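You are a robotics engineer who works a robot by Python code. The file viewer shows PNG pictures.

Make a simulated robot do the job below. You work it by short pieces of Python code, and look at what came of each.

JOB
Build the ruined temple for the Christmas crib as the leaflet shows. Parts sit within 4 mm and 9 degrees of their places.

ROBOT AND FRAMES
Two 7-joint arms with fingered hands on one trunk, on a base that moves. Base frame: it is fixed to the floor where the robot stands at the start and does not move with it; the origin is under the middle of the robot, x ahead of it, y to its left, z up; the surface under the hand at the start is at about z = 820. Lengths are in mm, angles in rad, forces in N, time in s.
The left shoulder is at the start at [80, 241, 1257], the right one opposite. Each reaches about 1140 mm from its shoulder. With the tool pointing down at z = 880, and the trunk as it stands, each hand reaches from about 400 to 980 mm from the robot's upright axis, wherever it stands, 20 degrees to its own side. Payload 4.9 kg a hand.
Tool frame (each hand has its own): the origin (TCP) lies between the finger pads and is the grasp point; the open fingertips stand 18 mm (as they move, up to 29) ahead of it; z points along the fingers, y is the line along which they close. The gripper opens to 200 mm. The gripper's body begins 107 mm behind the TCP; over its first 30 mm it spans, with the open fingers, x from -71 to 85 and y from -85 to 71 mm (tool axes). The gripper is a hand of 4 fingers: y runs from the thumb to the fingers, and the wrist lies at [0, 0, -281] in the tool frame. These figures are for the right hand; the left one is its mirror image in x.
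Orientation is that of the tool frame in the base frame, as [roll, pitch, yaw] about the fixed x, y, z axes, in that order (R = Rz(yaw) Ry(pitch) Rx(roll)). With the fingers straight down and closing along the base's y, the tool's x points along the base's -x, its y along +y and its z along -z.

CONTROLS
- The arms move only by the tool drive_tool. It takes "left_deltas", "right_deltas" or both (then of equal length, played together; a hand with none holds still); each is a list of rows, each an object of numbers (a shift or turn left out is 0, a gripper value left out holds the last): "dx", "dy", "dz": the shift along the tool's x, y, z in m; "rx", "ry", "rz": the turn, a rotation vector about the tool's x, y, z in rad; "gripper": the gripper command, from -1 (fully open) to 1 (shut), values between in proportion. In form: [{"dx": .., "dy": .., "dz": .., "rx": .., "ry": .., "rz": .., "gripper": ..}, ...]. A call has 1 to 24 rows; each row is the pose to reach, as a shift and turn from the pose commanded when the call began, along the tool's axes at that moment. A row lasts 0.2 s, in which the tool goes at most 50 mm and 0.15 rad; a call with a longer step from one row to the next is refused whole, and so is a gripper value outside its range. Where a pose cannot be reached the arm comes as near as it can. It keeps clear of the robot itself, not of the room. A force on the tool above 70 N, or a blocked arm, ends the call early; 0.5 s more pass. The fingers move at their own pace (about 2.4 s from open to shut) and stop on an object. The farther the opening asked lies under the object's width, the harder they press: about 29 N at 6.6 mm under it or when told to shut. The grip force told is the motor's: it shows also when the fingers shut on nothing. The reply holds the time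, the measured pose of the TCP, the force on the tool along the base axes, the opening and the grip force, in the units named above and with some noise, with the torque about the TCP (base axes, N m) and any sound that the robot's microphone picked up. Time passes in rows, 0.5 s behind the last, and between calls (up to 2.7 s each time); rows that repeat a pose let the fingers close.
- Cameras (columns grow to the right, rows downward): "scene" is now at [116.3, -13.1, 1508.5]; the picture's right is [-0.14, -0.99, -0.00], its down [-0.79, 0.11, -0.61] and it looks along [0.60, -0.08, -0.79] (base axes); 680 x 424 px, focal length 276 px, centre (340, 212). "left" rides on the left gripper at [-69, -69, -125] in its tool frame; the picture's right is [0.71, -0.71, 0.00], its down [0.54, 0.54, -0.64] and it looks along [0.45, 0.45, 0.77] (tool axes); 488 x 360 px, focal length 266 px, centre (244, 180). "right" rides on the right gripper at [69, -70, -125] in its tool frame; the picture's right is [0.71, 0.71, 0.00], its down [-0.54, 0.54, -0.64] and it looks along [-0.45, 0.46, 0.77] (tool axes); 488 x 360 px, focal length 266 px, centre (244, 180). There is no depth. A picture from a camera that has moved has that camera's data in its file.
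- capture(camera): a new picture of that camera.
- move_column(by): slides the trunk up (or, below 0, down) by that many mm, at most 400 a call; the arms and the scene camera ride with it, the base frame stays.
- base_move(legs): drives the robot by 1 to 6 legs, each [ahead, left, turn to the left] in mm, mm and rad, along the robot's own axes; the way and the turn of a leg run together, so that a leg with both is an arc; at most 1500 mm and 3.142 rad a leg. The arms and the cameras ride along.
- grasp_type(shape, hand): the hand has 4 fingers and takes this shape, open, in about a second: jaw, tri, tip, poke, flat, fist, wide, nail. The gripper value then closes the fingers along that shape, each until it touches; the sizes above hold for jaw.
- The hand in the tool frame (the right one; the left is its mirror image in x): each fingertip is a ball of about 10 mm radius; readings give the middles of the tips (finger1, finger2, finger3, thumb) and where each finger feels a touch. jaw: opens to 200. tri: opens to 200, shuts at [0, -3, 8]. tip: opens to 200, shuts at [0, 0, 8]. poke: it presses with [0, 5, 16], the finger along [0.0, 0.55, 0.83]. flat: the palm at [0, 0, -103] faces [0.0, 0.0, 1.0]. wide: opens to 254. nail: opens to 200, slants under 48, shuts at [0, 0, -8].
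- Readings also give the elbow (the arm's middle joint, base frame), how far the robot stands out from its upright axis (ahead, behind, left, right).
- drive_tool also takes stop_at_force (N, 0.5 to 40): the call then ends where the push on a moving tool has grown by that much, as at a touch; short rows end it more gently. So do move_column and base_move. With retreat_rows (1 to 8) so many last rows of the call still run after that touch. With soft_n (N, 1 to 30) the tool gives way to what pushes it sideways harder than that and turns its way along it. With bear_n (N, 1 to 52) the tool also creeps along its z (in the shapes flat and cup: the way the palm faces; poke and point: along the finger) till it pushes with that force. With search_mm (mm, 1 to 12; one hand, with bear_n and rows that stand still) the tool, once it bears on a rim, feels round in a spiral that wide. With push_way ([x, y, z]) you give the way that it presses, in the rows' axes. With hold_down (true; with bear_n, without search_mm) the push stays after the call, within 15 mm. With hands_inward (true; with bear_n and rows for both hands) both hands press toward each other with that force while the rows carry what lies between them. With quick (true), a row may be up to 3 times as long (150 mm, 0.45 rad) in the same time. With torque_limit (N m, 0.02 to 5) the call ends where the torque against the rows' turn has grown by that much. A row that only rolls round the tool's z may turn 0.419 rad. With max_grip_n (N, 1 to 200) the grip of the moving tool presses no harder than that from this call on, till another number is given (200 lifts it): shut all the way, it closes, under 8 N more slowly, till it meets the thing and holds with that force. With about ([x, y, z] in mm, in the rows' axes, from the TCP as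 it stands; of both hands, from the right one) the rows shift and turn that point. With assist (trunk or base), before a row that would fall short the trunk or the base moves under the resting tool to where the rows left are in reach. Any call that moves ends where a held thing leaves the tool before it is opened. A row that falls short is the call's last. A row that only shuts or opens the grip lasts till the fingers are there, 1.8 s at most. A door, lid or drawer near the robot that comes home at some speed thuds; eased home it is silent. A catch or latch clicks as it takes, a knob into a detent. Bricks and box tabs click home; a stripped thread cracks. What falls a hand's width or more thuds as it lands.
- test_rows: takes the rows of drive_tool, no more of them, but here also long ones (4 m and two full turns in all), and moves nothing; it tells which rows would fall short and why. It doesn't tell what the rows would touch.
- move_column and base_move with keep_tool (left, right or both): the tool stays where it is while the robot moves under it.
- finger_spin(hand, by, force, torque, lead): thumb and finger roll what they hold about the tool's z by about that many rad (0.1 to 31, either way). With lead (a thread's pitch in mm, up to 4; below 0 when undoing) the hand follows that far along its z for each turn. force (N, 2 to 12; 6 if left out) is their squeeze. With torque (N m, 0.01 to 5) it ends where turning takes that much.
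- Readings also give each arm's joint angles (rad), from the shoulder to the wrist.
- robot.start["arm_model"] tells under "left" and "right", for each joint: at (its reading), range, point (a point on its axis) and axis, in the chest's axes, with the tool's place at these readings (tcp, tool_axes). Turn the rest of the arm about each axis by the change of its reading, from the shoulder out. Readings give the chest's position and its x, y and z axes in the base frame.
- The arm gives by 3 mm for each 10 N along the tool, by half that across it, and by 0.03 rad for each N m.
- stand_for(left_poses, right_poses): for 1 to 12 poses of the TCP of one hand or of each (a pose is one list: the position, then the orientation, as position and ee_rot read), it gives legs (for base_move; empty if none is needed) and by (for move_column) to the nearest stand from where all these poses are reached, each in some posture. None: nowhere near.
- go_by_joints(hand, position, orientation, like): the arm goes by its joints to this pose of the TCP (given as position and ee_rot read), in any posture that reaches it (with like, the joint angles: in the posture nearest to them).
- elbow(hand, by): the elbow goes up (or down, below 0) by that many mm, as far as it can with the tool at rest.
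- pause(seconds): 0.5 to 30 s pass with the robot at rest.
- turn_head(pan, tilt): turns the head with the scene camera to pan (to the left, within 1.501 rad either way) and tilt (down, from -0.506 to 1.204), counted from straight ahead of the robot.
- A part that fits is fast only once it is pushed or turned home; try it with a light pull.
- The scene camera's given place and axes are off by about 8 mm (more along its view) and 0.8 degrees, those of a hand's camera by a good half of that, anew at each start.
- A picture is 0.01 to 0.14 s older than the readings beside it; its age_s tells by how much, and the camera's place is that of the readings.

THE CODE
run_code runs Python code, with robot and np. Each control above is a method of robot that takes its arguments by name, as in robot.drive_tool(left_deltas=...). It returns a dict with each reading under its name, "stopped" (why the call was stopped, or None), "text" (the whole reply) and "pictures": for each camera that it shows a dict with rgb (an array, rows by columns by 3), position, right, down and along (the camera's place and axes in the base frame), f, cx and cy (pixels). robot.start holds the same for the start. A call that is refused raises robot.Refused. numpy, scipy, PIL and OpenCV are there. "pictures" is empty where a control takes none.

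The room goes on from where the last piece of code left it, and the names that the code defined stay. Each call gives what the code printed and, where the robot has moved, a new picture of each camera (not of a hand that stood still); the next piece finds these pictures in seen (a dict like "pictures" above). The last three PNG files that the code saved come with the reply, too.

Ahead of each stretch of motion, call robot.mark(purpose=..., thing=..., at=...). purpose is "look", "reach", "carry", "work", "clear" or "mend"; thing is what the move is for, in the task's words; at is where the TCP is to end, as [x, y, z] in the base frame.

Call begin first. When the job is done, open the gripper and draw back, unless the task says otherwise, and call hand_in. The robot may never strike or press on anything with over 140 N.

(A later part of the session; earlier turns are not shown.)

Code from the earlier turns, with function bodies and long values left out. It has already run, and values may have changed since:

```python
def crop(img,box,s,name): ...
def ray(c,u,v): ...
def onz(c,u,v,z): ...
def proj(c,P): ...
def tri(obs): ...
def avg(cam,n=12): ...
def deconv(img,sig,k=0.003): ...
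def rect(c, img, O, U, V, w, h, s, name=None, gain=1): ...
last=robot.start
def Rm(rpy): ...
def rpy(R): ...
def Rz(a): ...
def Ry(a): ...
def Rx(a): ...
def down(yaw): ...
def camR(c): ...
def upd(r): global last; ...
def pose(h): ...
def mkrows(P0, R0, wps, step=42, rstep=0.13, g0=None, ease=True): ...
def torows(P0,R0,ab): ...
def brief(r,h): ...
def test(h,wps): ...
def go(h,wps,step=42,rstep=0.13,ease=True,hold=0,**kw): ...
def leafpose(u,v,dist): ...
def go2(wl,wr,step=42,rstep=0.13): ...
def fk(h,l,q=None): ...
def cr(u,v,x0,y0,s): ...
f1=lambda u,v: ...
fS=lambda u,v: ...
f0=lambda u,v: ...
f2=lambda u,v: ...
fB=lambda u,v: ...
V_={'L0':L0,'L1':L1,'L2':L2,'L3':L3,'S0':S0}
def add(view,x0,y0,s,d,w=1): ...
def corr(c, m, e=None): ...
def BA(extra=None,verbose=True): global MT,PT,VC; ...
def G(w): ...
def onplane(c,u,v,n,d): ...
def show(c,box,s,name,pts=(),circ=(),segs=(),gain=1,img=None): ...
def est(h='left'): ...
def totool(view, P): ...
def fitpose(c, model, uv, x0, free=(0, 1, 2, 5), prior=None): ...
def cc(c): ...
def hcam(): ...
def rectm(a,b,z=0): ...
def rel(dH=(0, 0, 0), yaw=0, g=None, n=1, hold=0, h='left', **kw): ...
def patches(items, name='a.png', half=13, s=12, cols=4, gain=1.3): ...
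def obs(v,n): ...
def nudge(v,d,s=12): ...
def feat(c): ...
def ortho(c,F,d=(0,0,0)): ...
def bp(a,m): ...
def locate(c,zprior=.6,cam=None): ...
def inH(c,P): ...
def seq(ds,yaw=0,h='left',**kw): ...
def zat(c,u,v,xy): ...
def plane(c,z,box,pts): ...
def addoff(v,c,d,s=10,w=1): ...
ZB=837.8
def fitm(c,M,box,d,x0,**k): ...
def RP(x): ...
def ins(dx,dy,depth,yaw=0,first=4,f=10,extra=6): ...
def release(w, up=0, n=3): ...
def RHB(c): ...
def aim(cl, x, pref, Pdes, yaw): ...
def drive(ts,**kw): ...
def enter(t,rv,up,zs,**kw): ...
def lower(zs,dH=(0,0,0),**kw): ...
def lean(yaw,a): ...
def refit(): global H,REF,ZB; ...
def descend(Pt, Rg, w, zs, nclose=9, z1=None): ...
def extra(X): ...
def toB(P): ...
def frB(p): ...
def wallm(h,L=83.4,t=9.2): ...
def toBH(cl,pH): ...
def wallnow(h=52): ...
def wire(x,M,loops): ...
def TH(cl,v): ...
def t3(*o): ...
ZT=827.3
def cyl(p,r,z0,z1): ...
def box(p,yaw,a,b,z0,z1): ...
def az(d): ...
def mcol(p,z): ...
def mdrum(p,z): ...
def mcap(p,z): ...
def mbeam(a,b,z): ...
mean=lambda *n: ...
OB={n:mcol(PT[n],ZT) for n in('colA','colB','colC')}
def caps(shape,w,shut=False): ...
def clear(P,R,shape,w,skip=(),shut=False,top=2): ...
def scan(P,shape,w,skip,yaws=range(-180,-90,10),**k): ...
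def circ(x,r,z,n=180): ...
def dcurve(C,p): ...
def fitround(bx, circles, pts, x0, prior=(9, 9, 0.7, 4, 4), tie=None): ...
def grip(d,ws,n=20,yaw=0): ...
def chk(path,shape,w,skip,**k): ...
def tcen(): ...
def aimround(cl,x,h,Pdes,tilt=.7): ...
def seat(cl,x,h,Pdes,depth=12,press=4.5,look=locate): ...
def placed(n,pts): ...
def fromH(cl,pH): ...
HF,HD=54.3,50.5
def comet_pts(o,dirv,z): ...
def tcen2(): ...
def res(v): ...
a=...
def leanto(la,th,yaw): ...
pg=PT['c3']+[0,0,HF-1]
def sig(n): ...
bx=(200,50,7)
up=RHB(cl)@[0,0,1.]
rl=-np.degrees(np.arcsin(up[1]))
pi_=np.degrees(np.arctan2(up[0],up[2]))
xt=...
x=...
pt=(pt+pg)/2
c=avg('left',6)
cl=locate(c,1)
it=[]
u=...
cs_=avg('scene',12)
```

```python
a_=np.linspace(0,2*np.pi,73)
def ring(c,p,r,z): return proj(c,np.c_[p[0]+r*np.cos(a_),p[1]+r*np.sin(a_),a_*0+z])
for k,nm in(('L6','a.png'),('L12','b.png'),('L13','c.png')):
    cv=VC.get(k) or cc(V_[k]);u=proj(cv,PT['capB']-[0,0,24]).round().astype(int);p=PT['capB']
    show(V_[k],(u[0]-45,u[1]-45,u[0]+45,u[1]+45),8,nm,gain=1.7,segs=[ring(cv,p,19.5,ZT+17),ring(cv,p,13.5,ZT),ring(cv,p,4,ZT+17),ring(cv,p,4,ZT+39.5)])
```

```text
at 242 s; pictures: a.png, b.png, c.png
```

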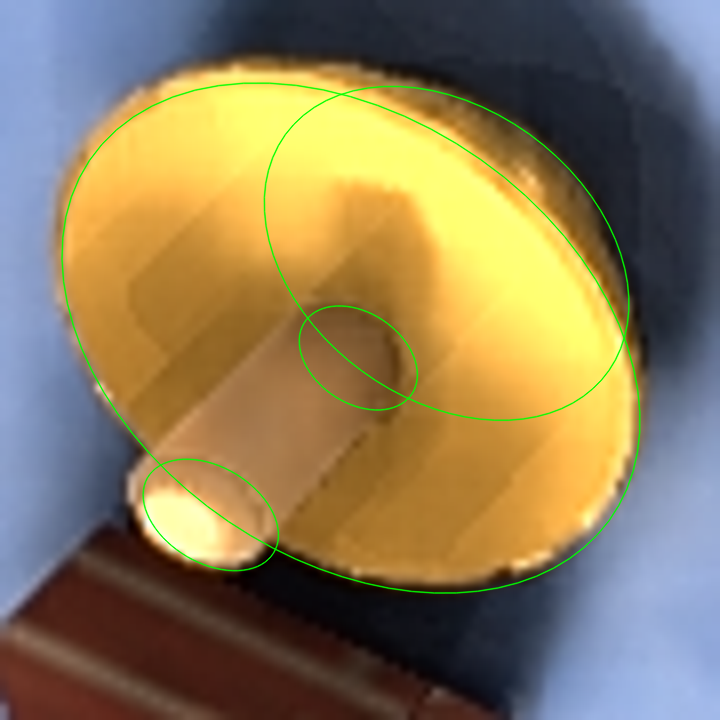

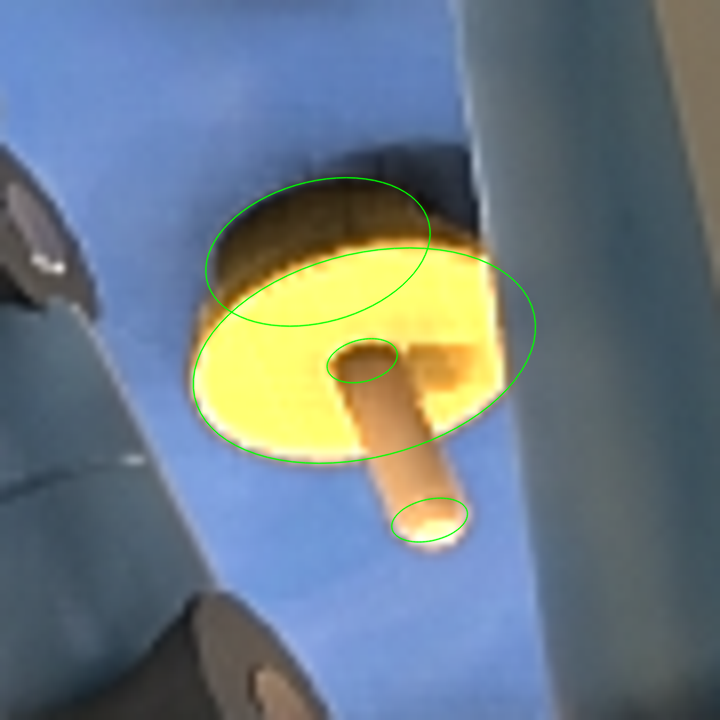

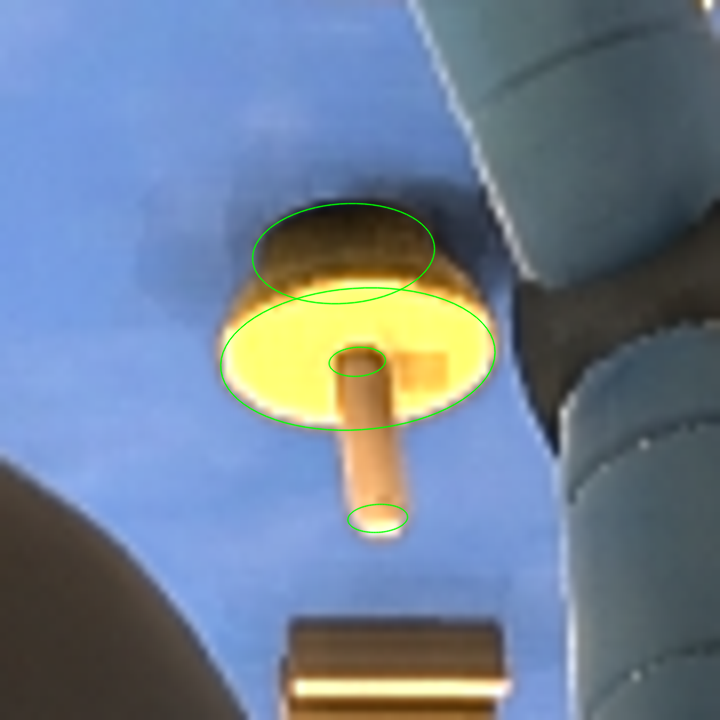

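```python
robot.mark(purpose='clear',thing='broken column top',at=[593,-342,990])
r=release(54,5)
pc=PT['capB'];Rg=down(-140)
robot.mark(purpose='reach',thing='first gold capital',at=[float(pc[0]),float(pc[1]),ZT+21.5])
P,R=est()
path=[(P+[0,0,40],R),(P+[-8,25,80],R),((580,-100,1005),Rg),((650,220,950),Rg),((pc[0],pc[1],905),Rg),((pc[0],pc[1],ZT+48),Rg)]
assert chk(path,'jaw',54,('stub*','capB'))>5
r=go('left',path,step=44,hold=1)
c=avg('left',6);cl=cc(c);V_['L19']=c;print(est()[0],inH(cl,pc),r['left_fingertips'])
show(c,(180,60,320,200),6,'a.png',gain=1.3,segs=[ring(cl,pc,20,ZT+17),ring(cl,pc,4,ZT+17),ring(cl,pc,4,ZT+39.5)])
```

```text
t 243.6 stop None left [592.7, -342.4, 923.3] [   7.25   -1.38 -136.17] F [1.2, 0.3, -1.1] T [0.02, 0.0, 0.0] w 53.5 g 0.0 {}
least room (17.1, 'colC*', [593.0, -342.0, 929.0])
t 247.7 stop None left [666.3, 264.5, 875.7] [  -0.26   -0.06 -140.01] F [0.7, -0.1, 0.7] T [0.02, 0.02, -0.02] w 53.5 g 0.1 {}
[665.271 264.671 876.208] [-3.358  0.084 -8.223] [[-36.5, -0.1, 8.0], [-0.8, 36.1, 7.6], [35.8, -0.4, 8.3], [0.0, -37.4, 8.3]]
at 248 s; pictures: scene, left, a.png
```

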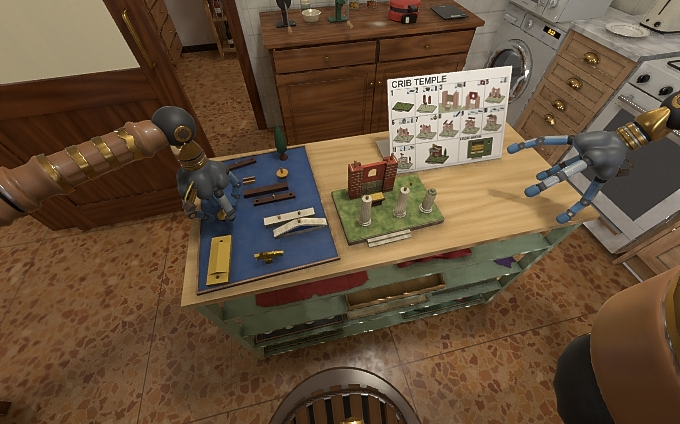

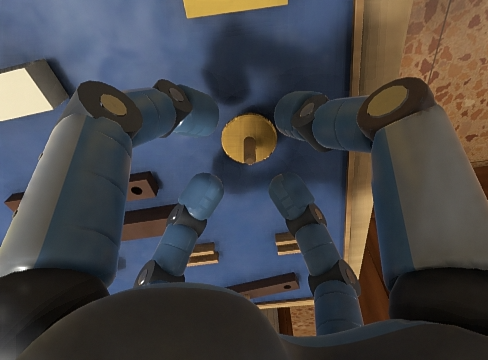

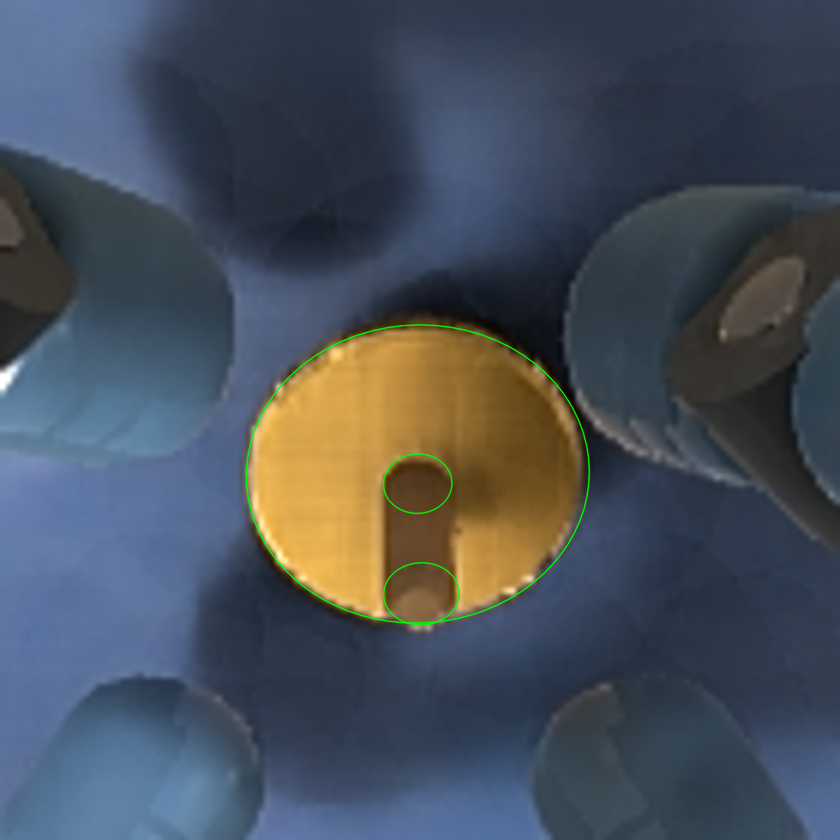

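```python
t=inH(cl,np.r_[pc[:2],ZT+21.5])+[0,.6,0];print(t)
r=seq([(t[0]*a,t[1]*a,t[2]*b,G(54)) for a,b in((.7,.3),(1,.62),(1,.87),(1,1))]+[(t[0],t[1],t[2],G(48))]*2)
fz=r['left_contact_force'][2];dz=max(0,fz/2.2) if fz>2 else 0
r=grip((0,0,dz),(44,42),n=16)
print(r['left_fingertips'],est()[0])
c=avg('left',6);show(c,(190,90,310,210),7,'a.png',gain=1.3)
```

```text
[ -3.369   0.775 -27.941]
t 250.1 stop None left [666.3, 267.1, 848.4] [  -0.26    0.06 -140.01] F [0.0, 0.0, -0.4] T [-0.02, -0.01, 0.02] w 48.4 g 0.0 {'left_mean force': [0.27, -0.2, 0.46], 'right_mean force': [0.12, 0.1, 0.05]}
t 251.6 stop None left [666.3, 267.1, 848.4] [  -0.26    0.06 -140.01] F [-0.1, 0.9, 0.3] T [-0.01, -0.01, -0.01] w 33.5 g 0.1 {'left_mean force': [0.01, -0.11, 0.0], 'right_mean force': [-0.04, 0.13, -0.1]}
Traceback (most recent call last):
  File "code131", line 4, in <module>
    r=grip((0,0,dz),(44,42),n=16)
  File "code93", line 3, in grip
    d=tuple(d);r=seq([d+(G(w),) for w in ws]+[d+(1,),d+(1,)],yaw=yaw,max_grip_n=n);assert r['left_grasp_force']>.6*n;return r
                                                                                          ^^^^^^^^^^^^^^^^^^^^^^^^^^
AssertionError
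at 252 s; pictures: scene, left
```

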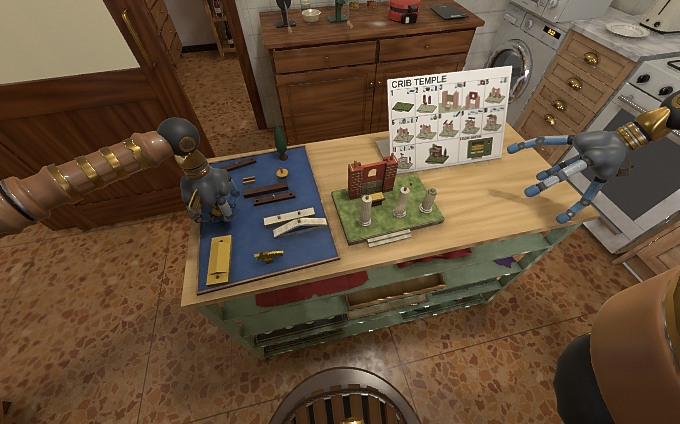

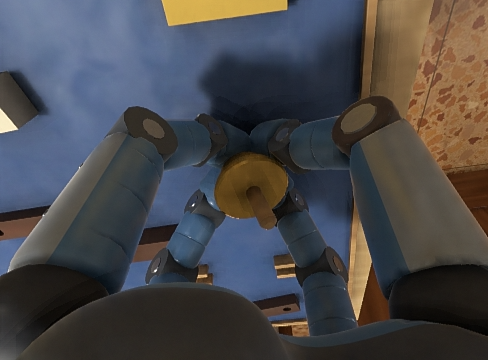

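```python
print(last['left_fingertips'],last['left_width'])
c=avg('left',10);show(c,(180,100,330,260),6,'a.png',gain=1.8)
cs_=avg('scene',10);show(cs_,(170,150,270,250),8,'b.png',gain=1.5)
print(est())
```

```text
[[-10.3, -0.5, 0.0], [0.3, 11.9, -0.1], [10.0, -1.2, -0.9], [0.4, -15.5, 2.2]] 33.5
(array([666.267, 268.752, 848.427]), array([[ 0.766,  0.643, -0.002],
       [ 0.643, -0.766,  0.004],
       [ 0.001, -0.005, -1.   ]]))
at 252 s; pictures: a.png, b.png
```

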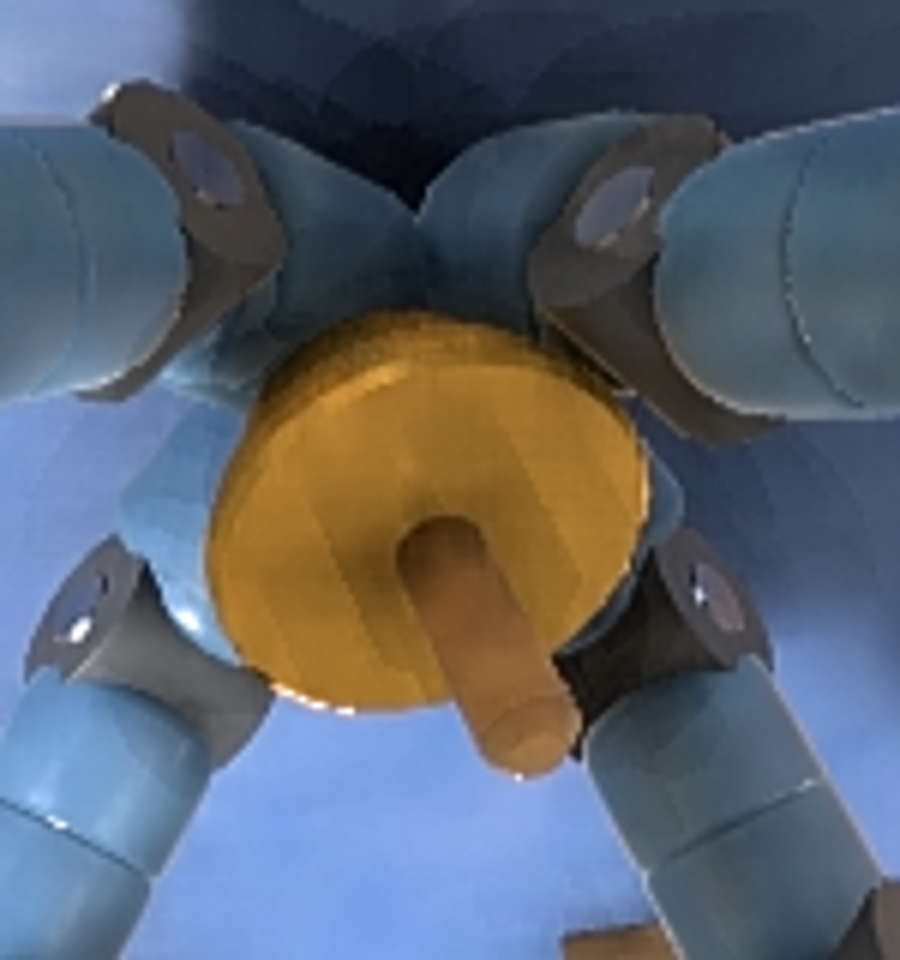

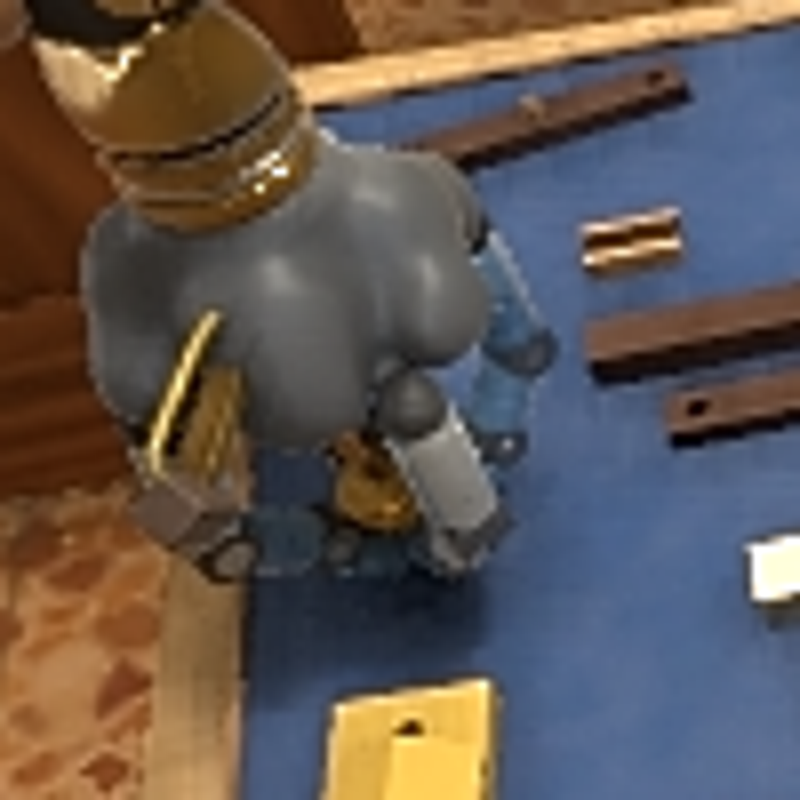

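```python
r=upd(robot.pause(seconds=0.5));brief(r,'left');print(r['left_fingertips'])
bx=(180,100,6)
x=fitround(bx,[(19.5,17,[(215,545),(265,430),(410,366),(530,365),(620,415),(645,490),(600,600),(430,700),(320,706),(240,650)])],[(41,(535,745)),(17,(442,558))],[0,0,8,0,0],prior=(9,9,9,30,30))
show(c,(180,100,330,260),6,'a.png',gain=1.8,segs=[circ(x,19.5,17),circ(x,13.3,0),circ(x,4,17),circ(x,4,39.5)])
```

```text
t 252.1 stop None left [666.2, 267.1, 848.4] [  -0.26    0.06 -140.01] F [0.5, 1.0, -0.4] T [-0.01, 0.02, -0.02] w 16.0 g 0.2 {'left_mean force': [0.36, 0.25, 0.25], 'right_mean force': [-0.21, 0.16, 0.11]}
[[-16.4, -0.7, 7.6], [-0.6, 19.3, 8.4], [18.6, -0.3, 8.2], [-0.4, -18.1, 8.3]]
fit [  3.    -0.28  10.05  12.47 -10.38   0.  ] res [-0.   2.5 -0.3 -0.9 -0.1  0.  -0.4 -0.9  0.2 -0.6 -0.8  0.1 -1.2 -1.9]
at 252 s; pictures: scene, left, a.png
```

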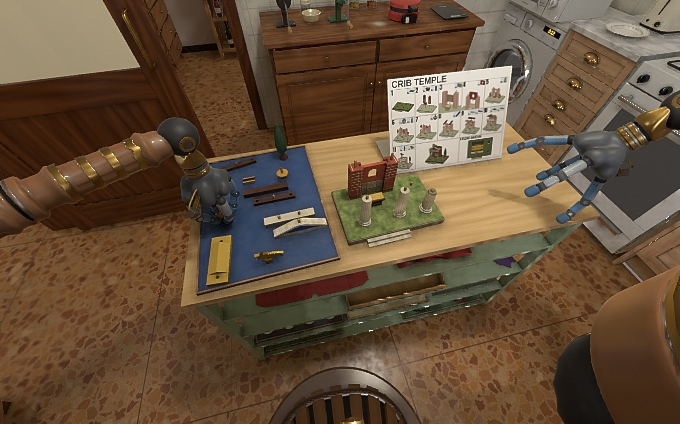

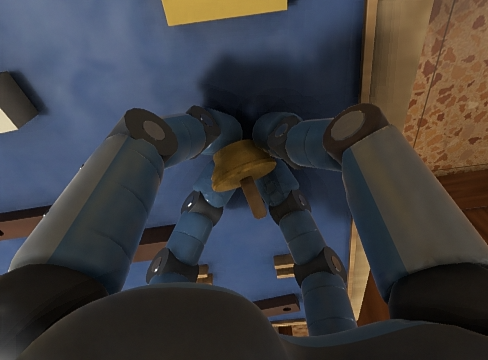

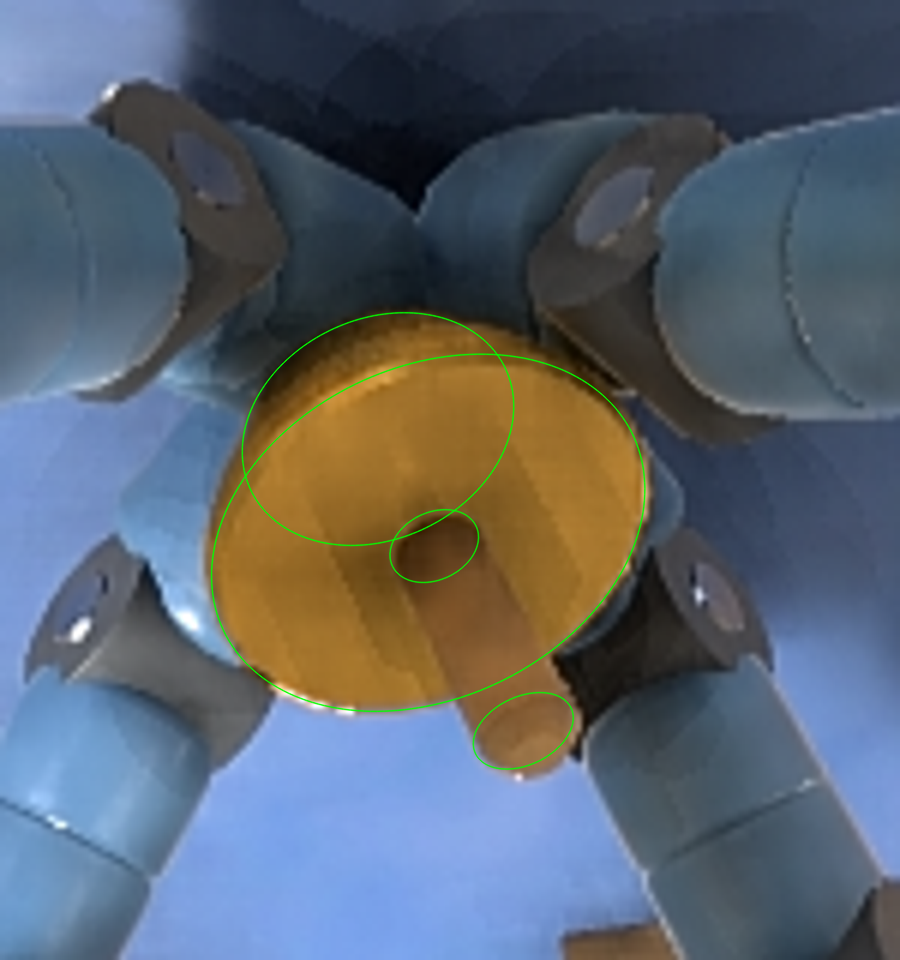

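```python
c=avg('left',10);show(c,(180,100,330,260),6,'a.png',gain=1.8)
cs_=avg('scene',10);show(cs_,(190,180,250,240),12,'b.png',gain=1.5)
```

```text
at 252 s; pictures: a.png, b.png
```

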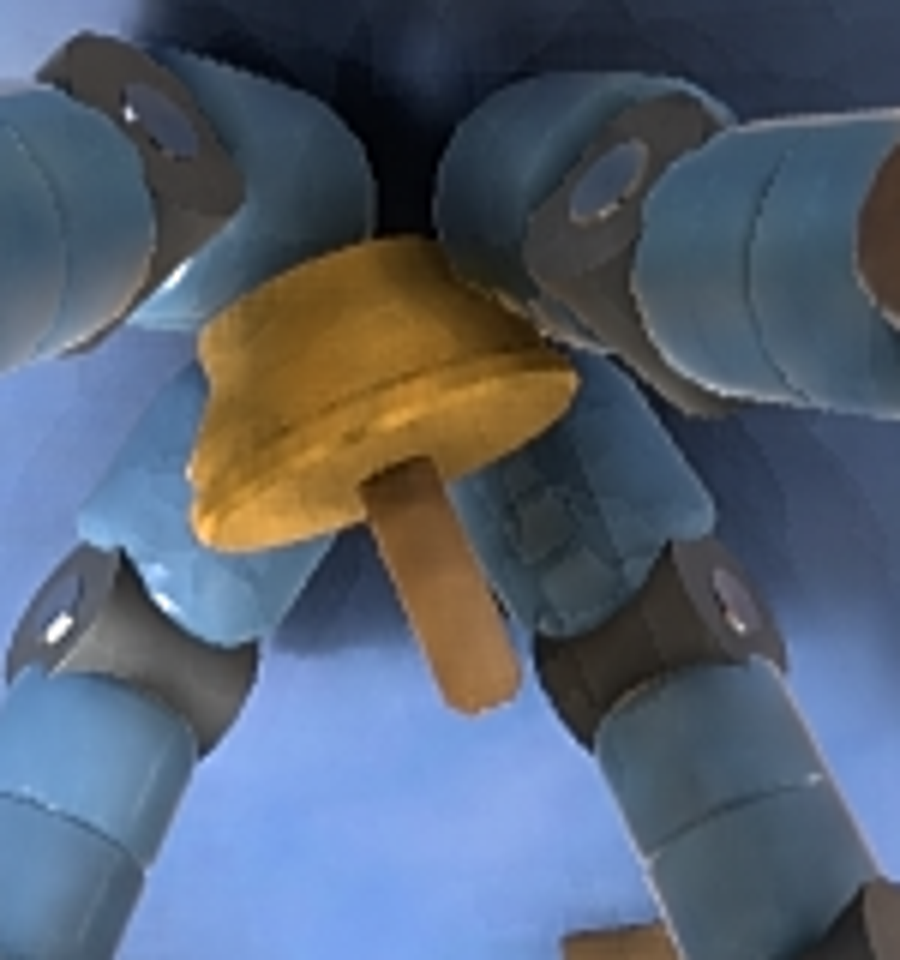

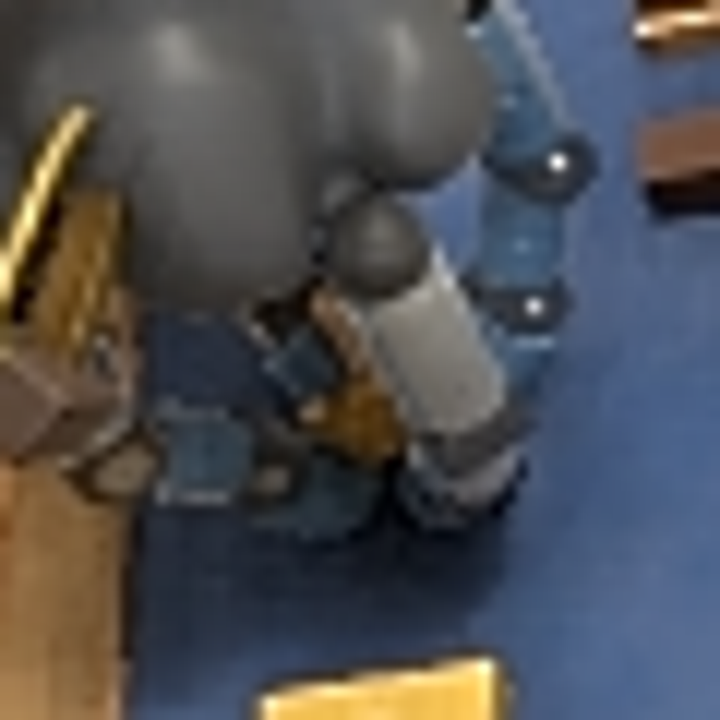

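```python
x=fitround(bx,[(19.5,17,[(208,530),(240,551),(300,541),(480,470),(560,415),(578,380),(520,373),(400,415),(280,475)]),(14,0,[(202,335),(260,285),(330,253),(410,237)])],[(41,(487,700)),(17,(400,482))],[3,-3,0,-30,-30],prior=(9,9,9,30,30))
ax=RP(x)@[0,0,1];print(ax,np.degrees(np.arccos(ax[2])), 'com',x[:3]+ax*10)
show(c,(180,100,330,260),6,'a.png',gain=1.8,segs=[circ(x,19.5,17),circ(x,14,0),circ(x,4,17),circ(x,4,39.5)])
```

```text
fit [ 11.29  -1.03  -1.26  -7.5  -42.64   0.  ] res [-0.5 -0.4 -0.1  0.1 -0.3 -0.1  0.7 -0.2 -0.6 -0.   0.7  0.7  0.2  1.   0.5 -1.2 -2.2]
[-0.672  0.131  0.729] 43.169804400793616 com [4.57  0.271 6.035]
at 252 s; pictures: a.png
```

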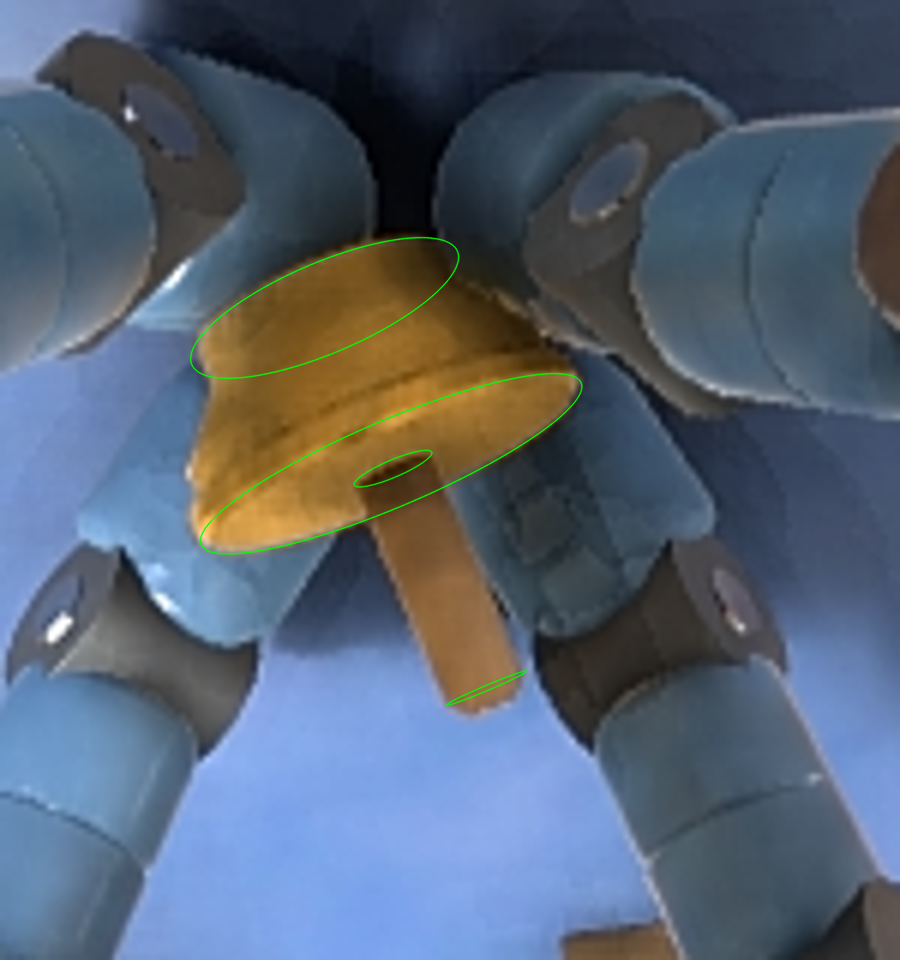

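```python
robot.mark(purpose='mend',thing='first gold capital, wedged up between the fingers',at=[666.3,267.1,848.4])
r=seq([(0,0,0,G(26)),(0,0,0,G(31))]);print(r['left_fingertips'])
c=avg('left',6);show(c,(180,80,330,240),6,'a.png',gain=1.8)
```

```text
t 253.2 stop None left [666.2, 267.1, 848.4] [  -0.26    0.06 -140.01] F [-0.2, 0.0, -0.4] T [0.03, 0.0, -0.02] w 29.3 g 0.1 {'left_mean force': [-0.09, -0.11, -0.24], 'right_mean force': [-0.13, -0.04, 0.02]}
[[-25.0, -0.4, 9.5], [0.9, 24.7, 9.5], [24.2, 0.0, 7.7], [0.8, -25.5, 7.6]]
at 253 s; pictures: scene, left, a.png
```

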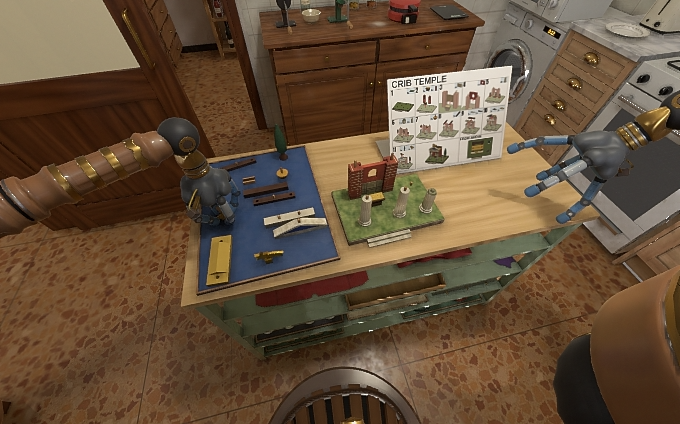

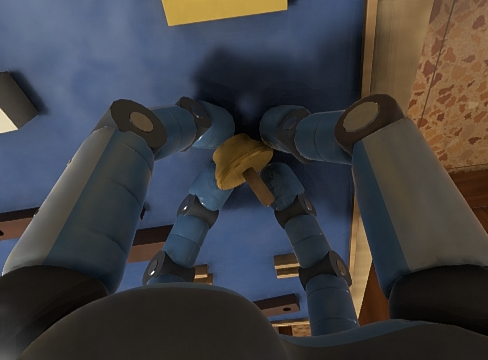

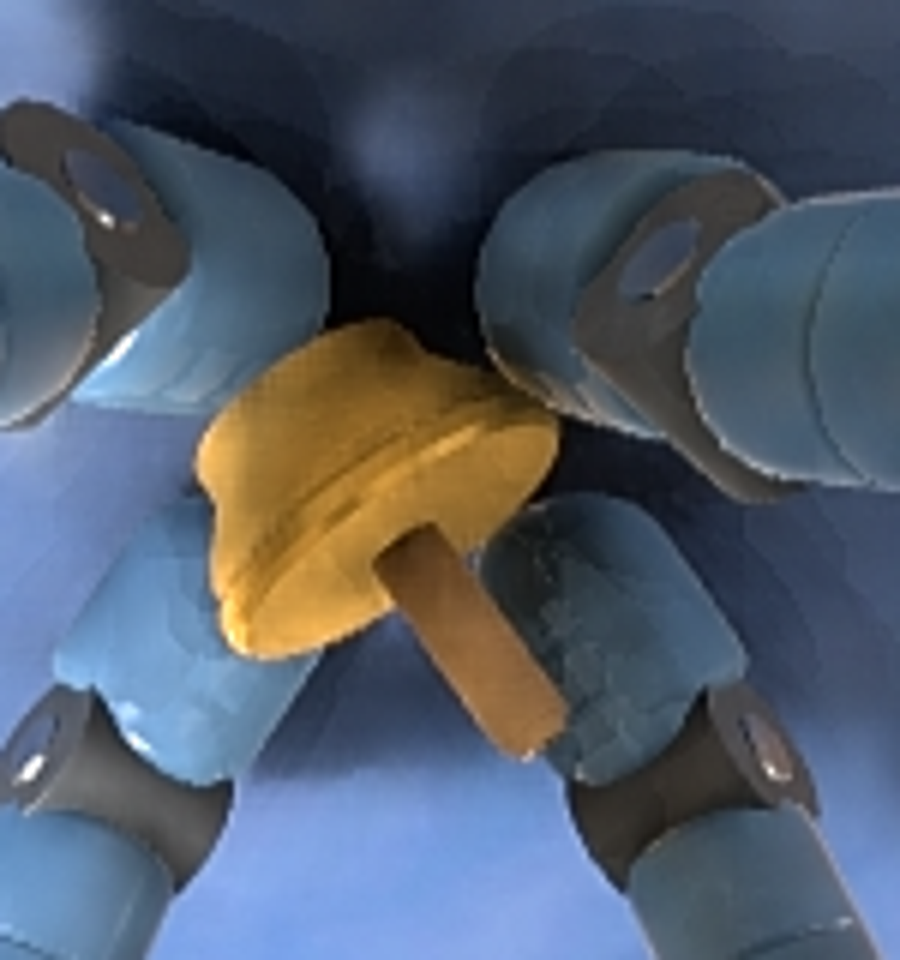

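```python
bx=(180,80,6)
x=fitround(bx,[(19.5,17,[(245,650),(270,660),(330,643),(470,550),(535,490),(557,440),(520,425),(400,480),(290,565)]),(14,0,[(197,460),(235,400),(300,350),(375,319)])],[(41,(545,740)),(17,(405,553))],[11,-1,-5,-8,-50],prior=(9,9,9,30,30))
ax=RP(x)@[0,0,1];print(ax,np.degrees(np.arccos(ax[2])), 'com',x[:3]+ax*10,'tip',x[:3]+ax*41)
show(c,(180,80,330,240),6,'a.png',gain=1.8,segs=[circ(x,19.5,17),circ(x,14,0),circ(x,4,17),circ(x,4,39.5)])
```

```text
fit [ 10.92   2.15  -8.39   3.99 -46.59   0.  ] res [-1.1 -0.2  0.3  0.   0.3 -1.  -0.9 -0.3  0.1 -0.1  0.8  0.8  0.5 -0.   0.2 -0.3 -1.4]
[-0.725 -0.07   0.686] 46.72438339035607 com [ 3.671  1.45  -1.537] tip [-18.795  -0.709  19.714]
at 253 s; pictures: a.png
```

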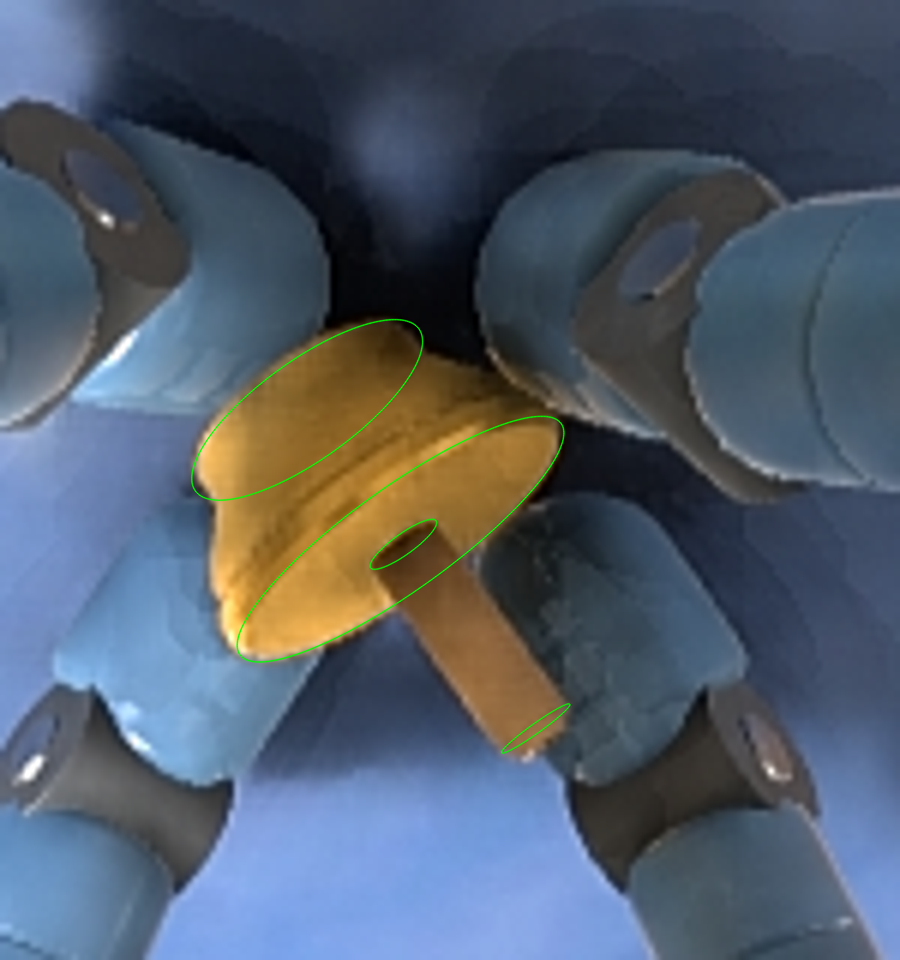

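```python
r=seq([(2.5,0,-.5,G(35)),(5,0,-.5,G(39)),(8,.5,-.5,G(44)),(11,1,0,G(50)),(13,1.5,0,G(56))]);print(r['left_fingertips'])
c=avg('left',6);show(c,(180,80,330,240),6,'a.png',gain=1.6)
```

```text
t 254.8 stop None left [659.0, 258.1, 846.7] [  -0.26    0.06 -140.01] F [-0.6, 0.0, 0.6] T [0.06, -0.01, 0.01] w 60.6 g 15.9 {}
[[-35.9, 0.4, 7.7], [0.0, 36.7, 6.9], [40.8, 0.1, 6.8], [0.0, -36.4, 7.0]]
at 255 s; pictures: scene, left, a.png
```

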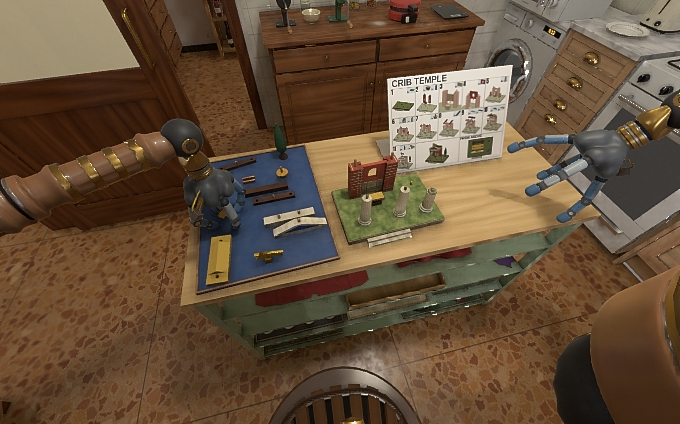

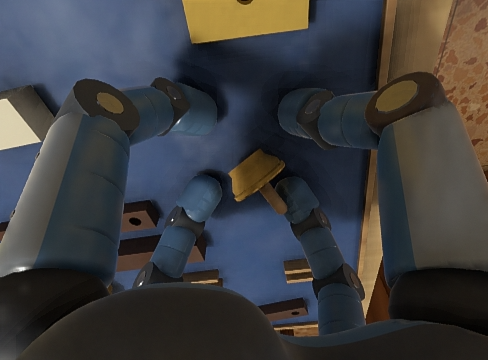

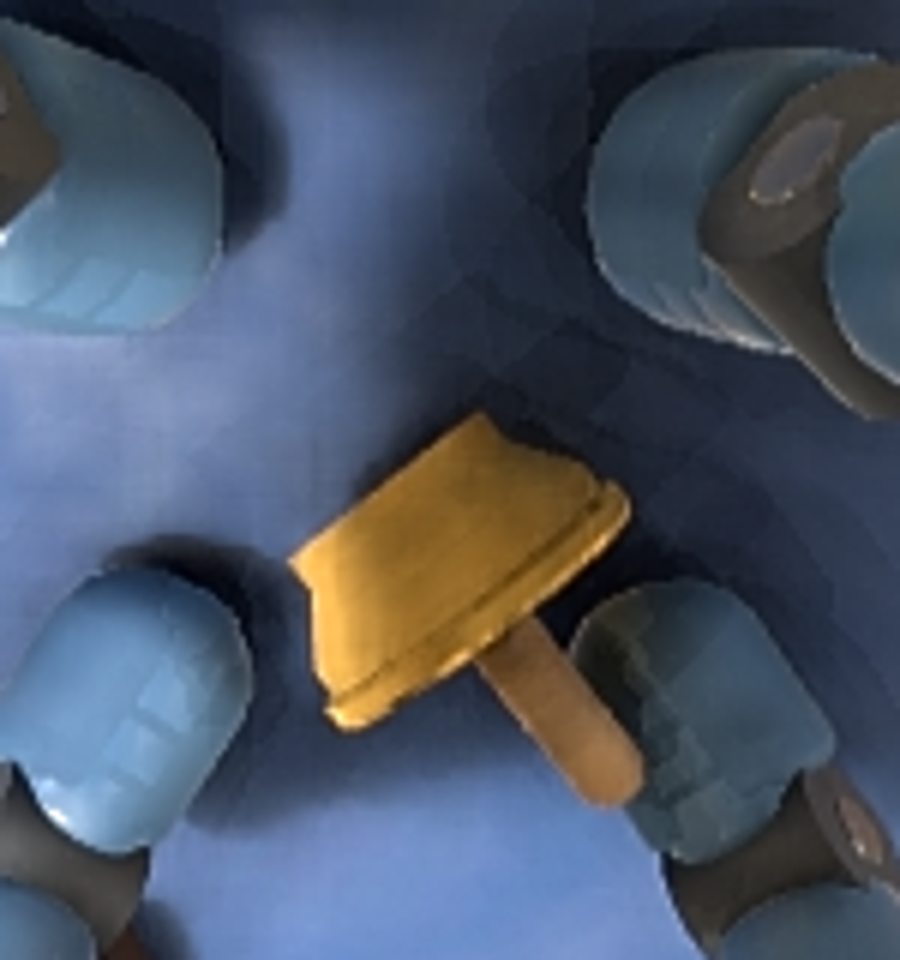

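```python
print(last['text'])
x=fitround(bx,[(19.5,17,[(345,730),(420,690),(560,598),(620,535),(630,510)]),(14,0,[(292,562),(340,520),(400,472),(480,415)])],[(41,(617,790))],[-3,3,-12,-8,-60],prior=(9,9,9,30,30))
ax=RP(x)@[0,0,1];print(ax,np.degrees(np.arccos(ax[2])), 'com',x[:3]+ax*10,'tip',x[:3]+ax*41)
print(est())
c=avg('left',10)
show(c,(180,80,330,240),6,'a.png',gain=1.8,segs=[circ(x,19.5,17),circ(x,14,0),circ(x,4,17),circ(x,4,39.5)])
```

```text
clock: 254.8
left_position: [659.0, 258.1, 846.7]
left_ee_rot: [-3.137, -0.001, 0.698]
left_contact_force: [-0.6, 0.0, 0.6]
left_ft_torque: [0.06, -0.01, 0.01]
left_width: 60.6
left_grasp_force: 15.9
left_shape: jaw
left_fingertips: [[-35.9, 0.4, 7.7], [0.0, 36.7, 6.9], [40.8, 0.1, 6.8], [0.0, -36.4, 7.0]]
left_joint angles: [0.922, 1.4, -1.703, 1.836, 1.368, -1.491, 0.063]
left_elbow: [379.5, 566.0, 1173.3]
right_position: [545.5, -612.8, 963.3]
right_ee_rot: [2.664, 0.429, -2.713]
right_contact_force: [-0.1, -0.6, -0.9]
right_ft_torque: [-0.04, 0.02, -0.01]
right_width: 199.8
right_grasp_force: 0.1
right_shape: jaw
right_fingertips: [[108.8, 0.4, 8.1], [-0.1, 108.9, 8.3], [-108.5, 0.5, 7.8], [-0.7, -109.6, 7.8]]
right_joint angles: [1.613, 1.29, -1.382, 1.522, -1.237, 1.641, 0.969]
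right_elbow: [102.4, -672.5, 1134.5]
left joints allow a turn about the tool's z of: [2.967, -3.142]
trunk travel left (down, up): [-273.0, 567.0]
robot x, y, heading: [1.2, 2.0, 0.001]
stands out: [736.0, 300.0, 645.0, 834.0]
chest position: [5.6, -1.8, 1252.7]
chest axes: [[1.0, 0.0, -0.0036], [0.0, 1.0, 0.0014], [0.0036, -0.0014, 1.0]]
head pan, tilt: [-0.14, 0.915]
fit [ -1.6    3.11  -8.79  -3.36 -64.41   0.  ] res [-0.3  0.6 -0.6  0.2  0.6  0.2  0.2 -0.2 -0.3 -0.3  0.3]
[-0.9    0.059  0.431] 64.45798083520262 com [-10.601   3.696  -4.473] tip [-38.513   5.514   8.893]
(array([658.217, 259.152, 846.777]), array([[ 0.766,  0.643, -0.002],
       [ 0.643, -0.766,  0.004],
       [ 0.001, -0.005, -1.   ]]))
at 255 s; pictures: a.png
```

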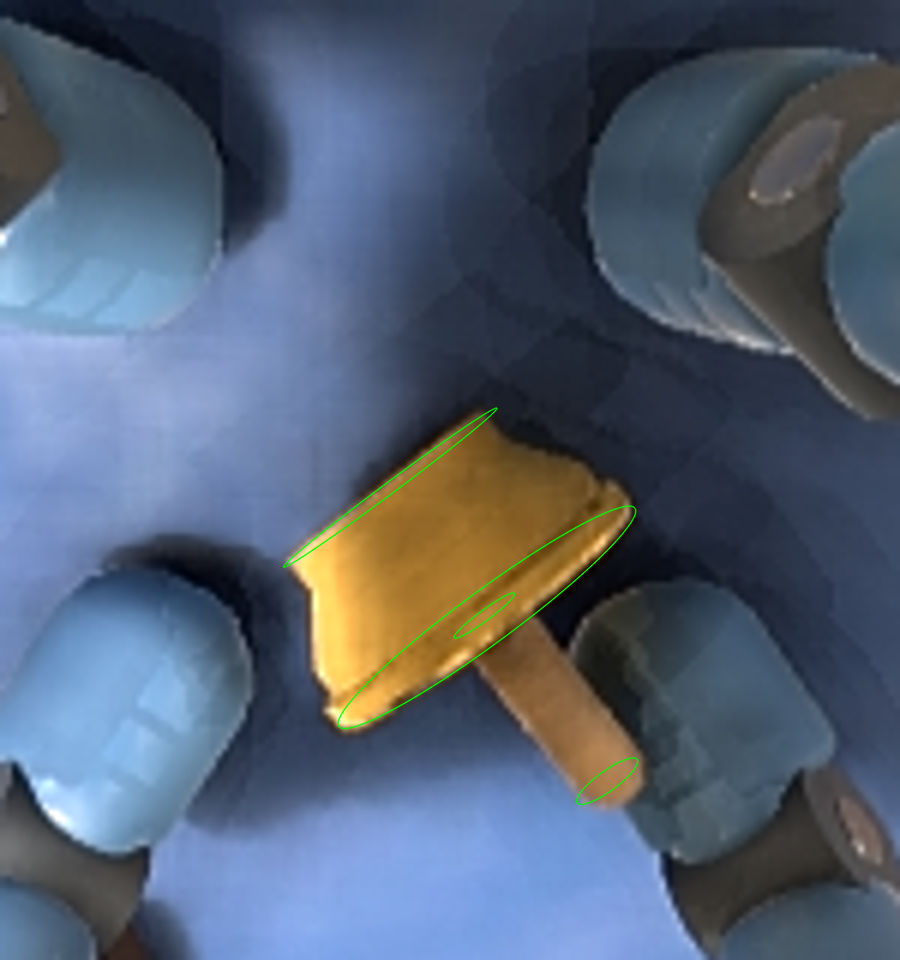

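```python
g_=G(64)
r=seq([(-1,1.5,1,g_),(-.5,5,2,g_),(2,5.4,5,g_),(5.5,5.2,9,g_),(8.5,4.8,13,g_),(10,4,17,g_),(9,3,20,g_)]);print(r['left_fingertips'])
c=avg('left',6);show(c,(180,80,330,240),6,'a.png',gain=1.6)
```

```text
t 256.8 stop None left [655.1, 251.7, 868.9] [  -0.26    0.06 -139.89] F [0.2, -0.2, -0.3] T [-0.01, -0.02, -0.01] w 64.2 g 0.1 {}
[[-42.5, 1.0, 8.1], [-0.2, 41.7, 8.9], [42.4, 0.2, 7.7], [-0.1, -41.0, 8.0]]
at 257 s; pictures: scene, left, a.png
```

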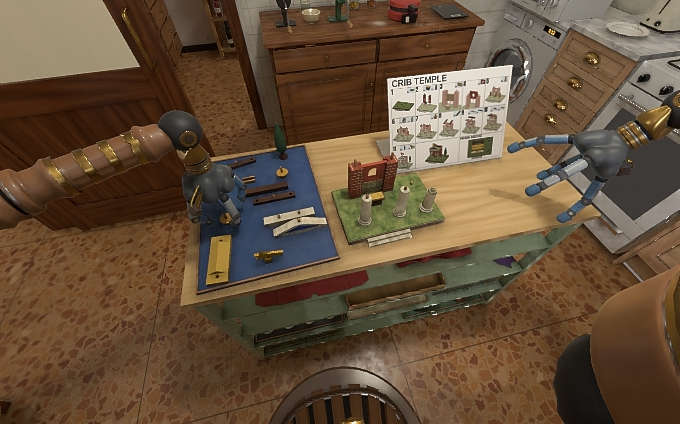

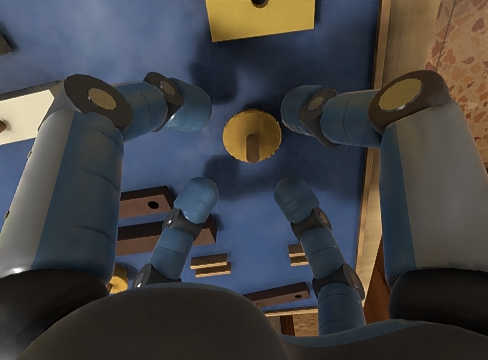

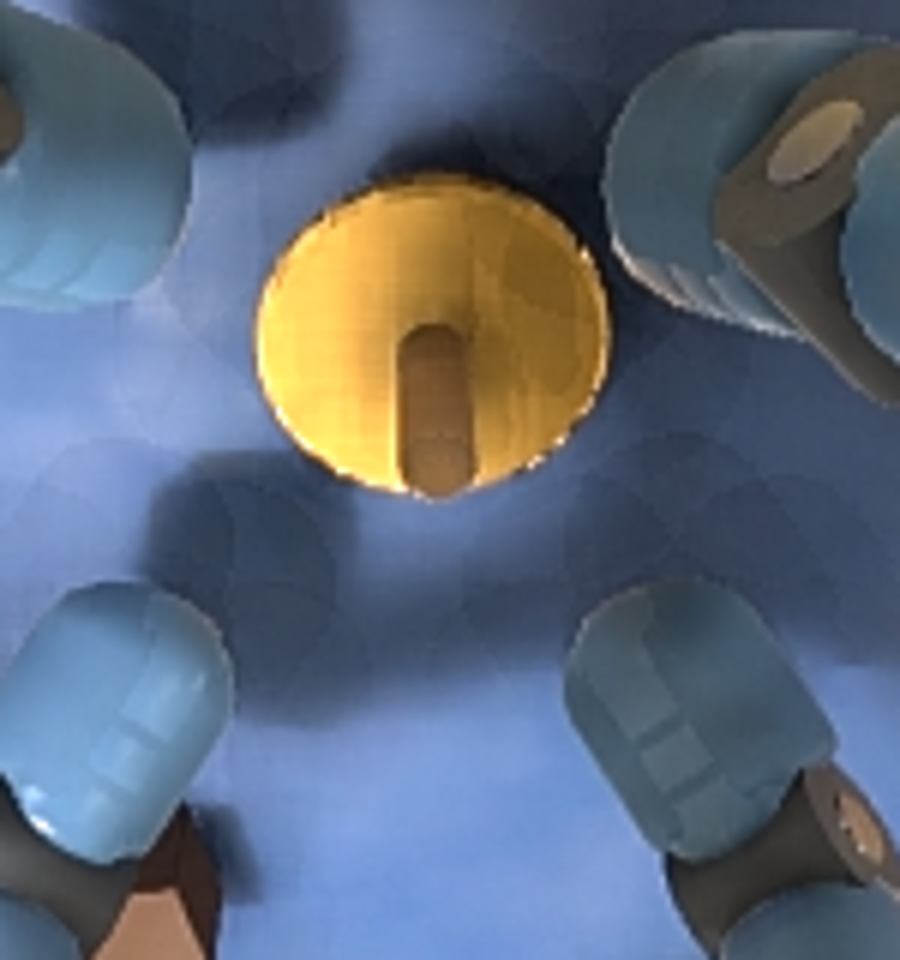

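```python
zb=ZT-est()[0][2]
x=fitround(bx,[(19.7,17,[(257,335),(290,245),(430,178),(570,240),(611,335),(565,440),(340,473),(280,415)])],[(41,(437,478)),(17,(432,353))],[0,0,zb,0,0],prior=(9,9,.7,.2,.2))
d=(x[0],x[1]+.5,x[2]+38.5)
robot.mark(purpose='reach',thing='first gold capital, by its peg',at=[656.,254.,ZT+38.5])
r=seq([(d[0]*.6,d[1]*.6,d[2]*.5,G(50)),d+(G(38),),d+(G(28),),d+(G(21),),d+(G(16),),d+(G(13),),d+(G(12),),d+(1,),d+(1,)],max_grip_n=10);print(r['left_fingertips'],est()[0])
c=avg('left',6);show(c,(190,90,310,210),7,'a.png',gain=1.6)
```

```text
fit [  0.23  -5.49 -41.63  -0.07   0.     0.  ] res [-0.4  0.2  0.8 -0.4 -0.1 -0.2 -0.  -0.6  0.1 -0.5  0.1 -0.6]
t 260.9 stop None left [651.1, 254.2, 864.7] [  -0.26    0.06 -140.01] F [0.1, -0.2, -0.7] T [-0.01, -0.01, -0.04] w 12.8 g 9.7 {'left_mean force': [-0.13, -0.05, 0.01], 'left_touch': [[-4.1, -0.8, 4.6], [1.2, 2.8, 6.2], [4.0, -0.3, 5.9], [-0.2, -6.2, 5.9]], 'right_mean force': [0.13, -0.16, -0.11]}
[[-10.7, 0.3, 5.0], [-0.1, 10.7, 5.2], [11.8, 0.7, 5.2], [-0.3, -13.3, 6.4]] [650.567 255.402 865.477]
at 261 s; pictures: scene, left, a.png
```

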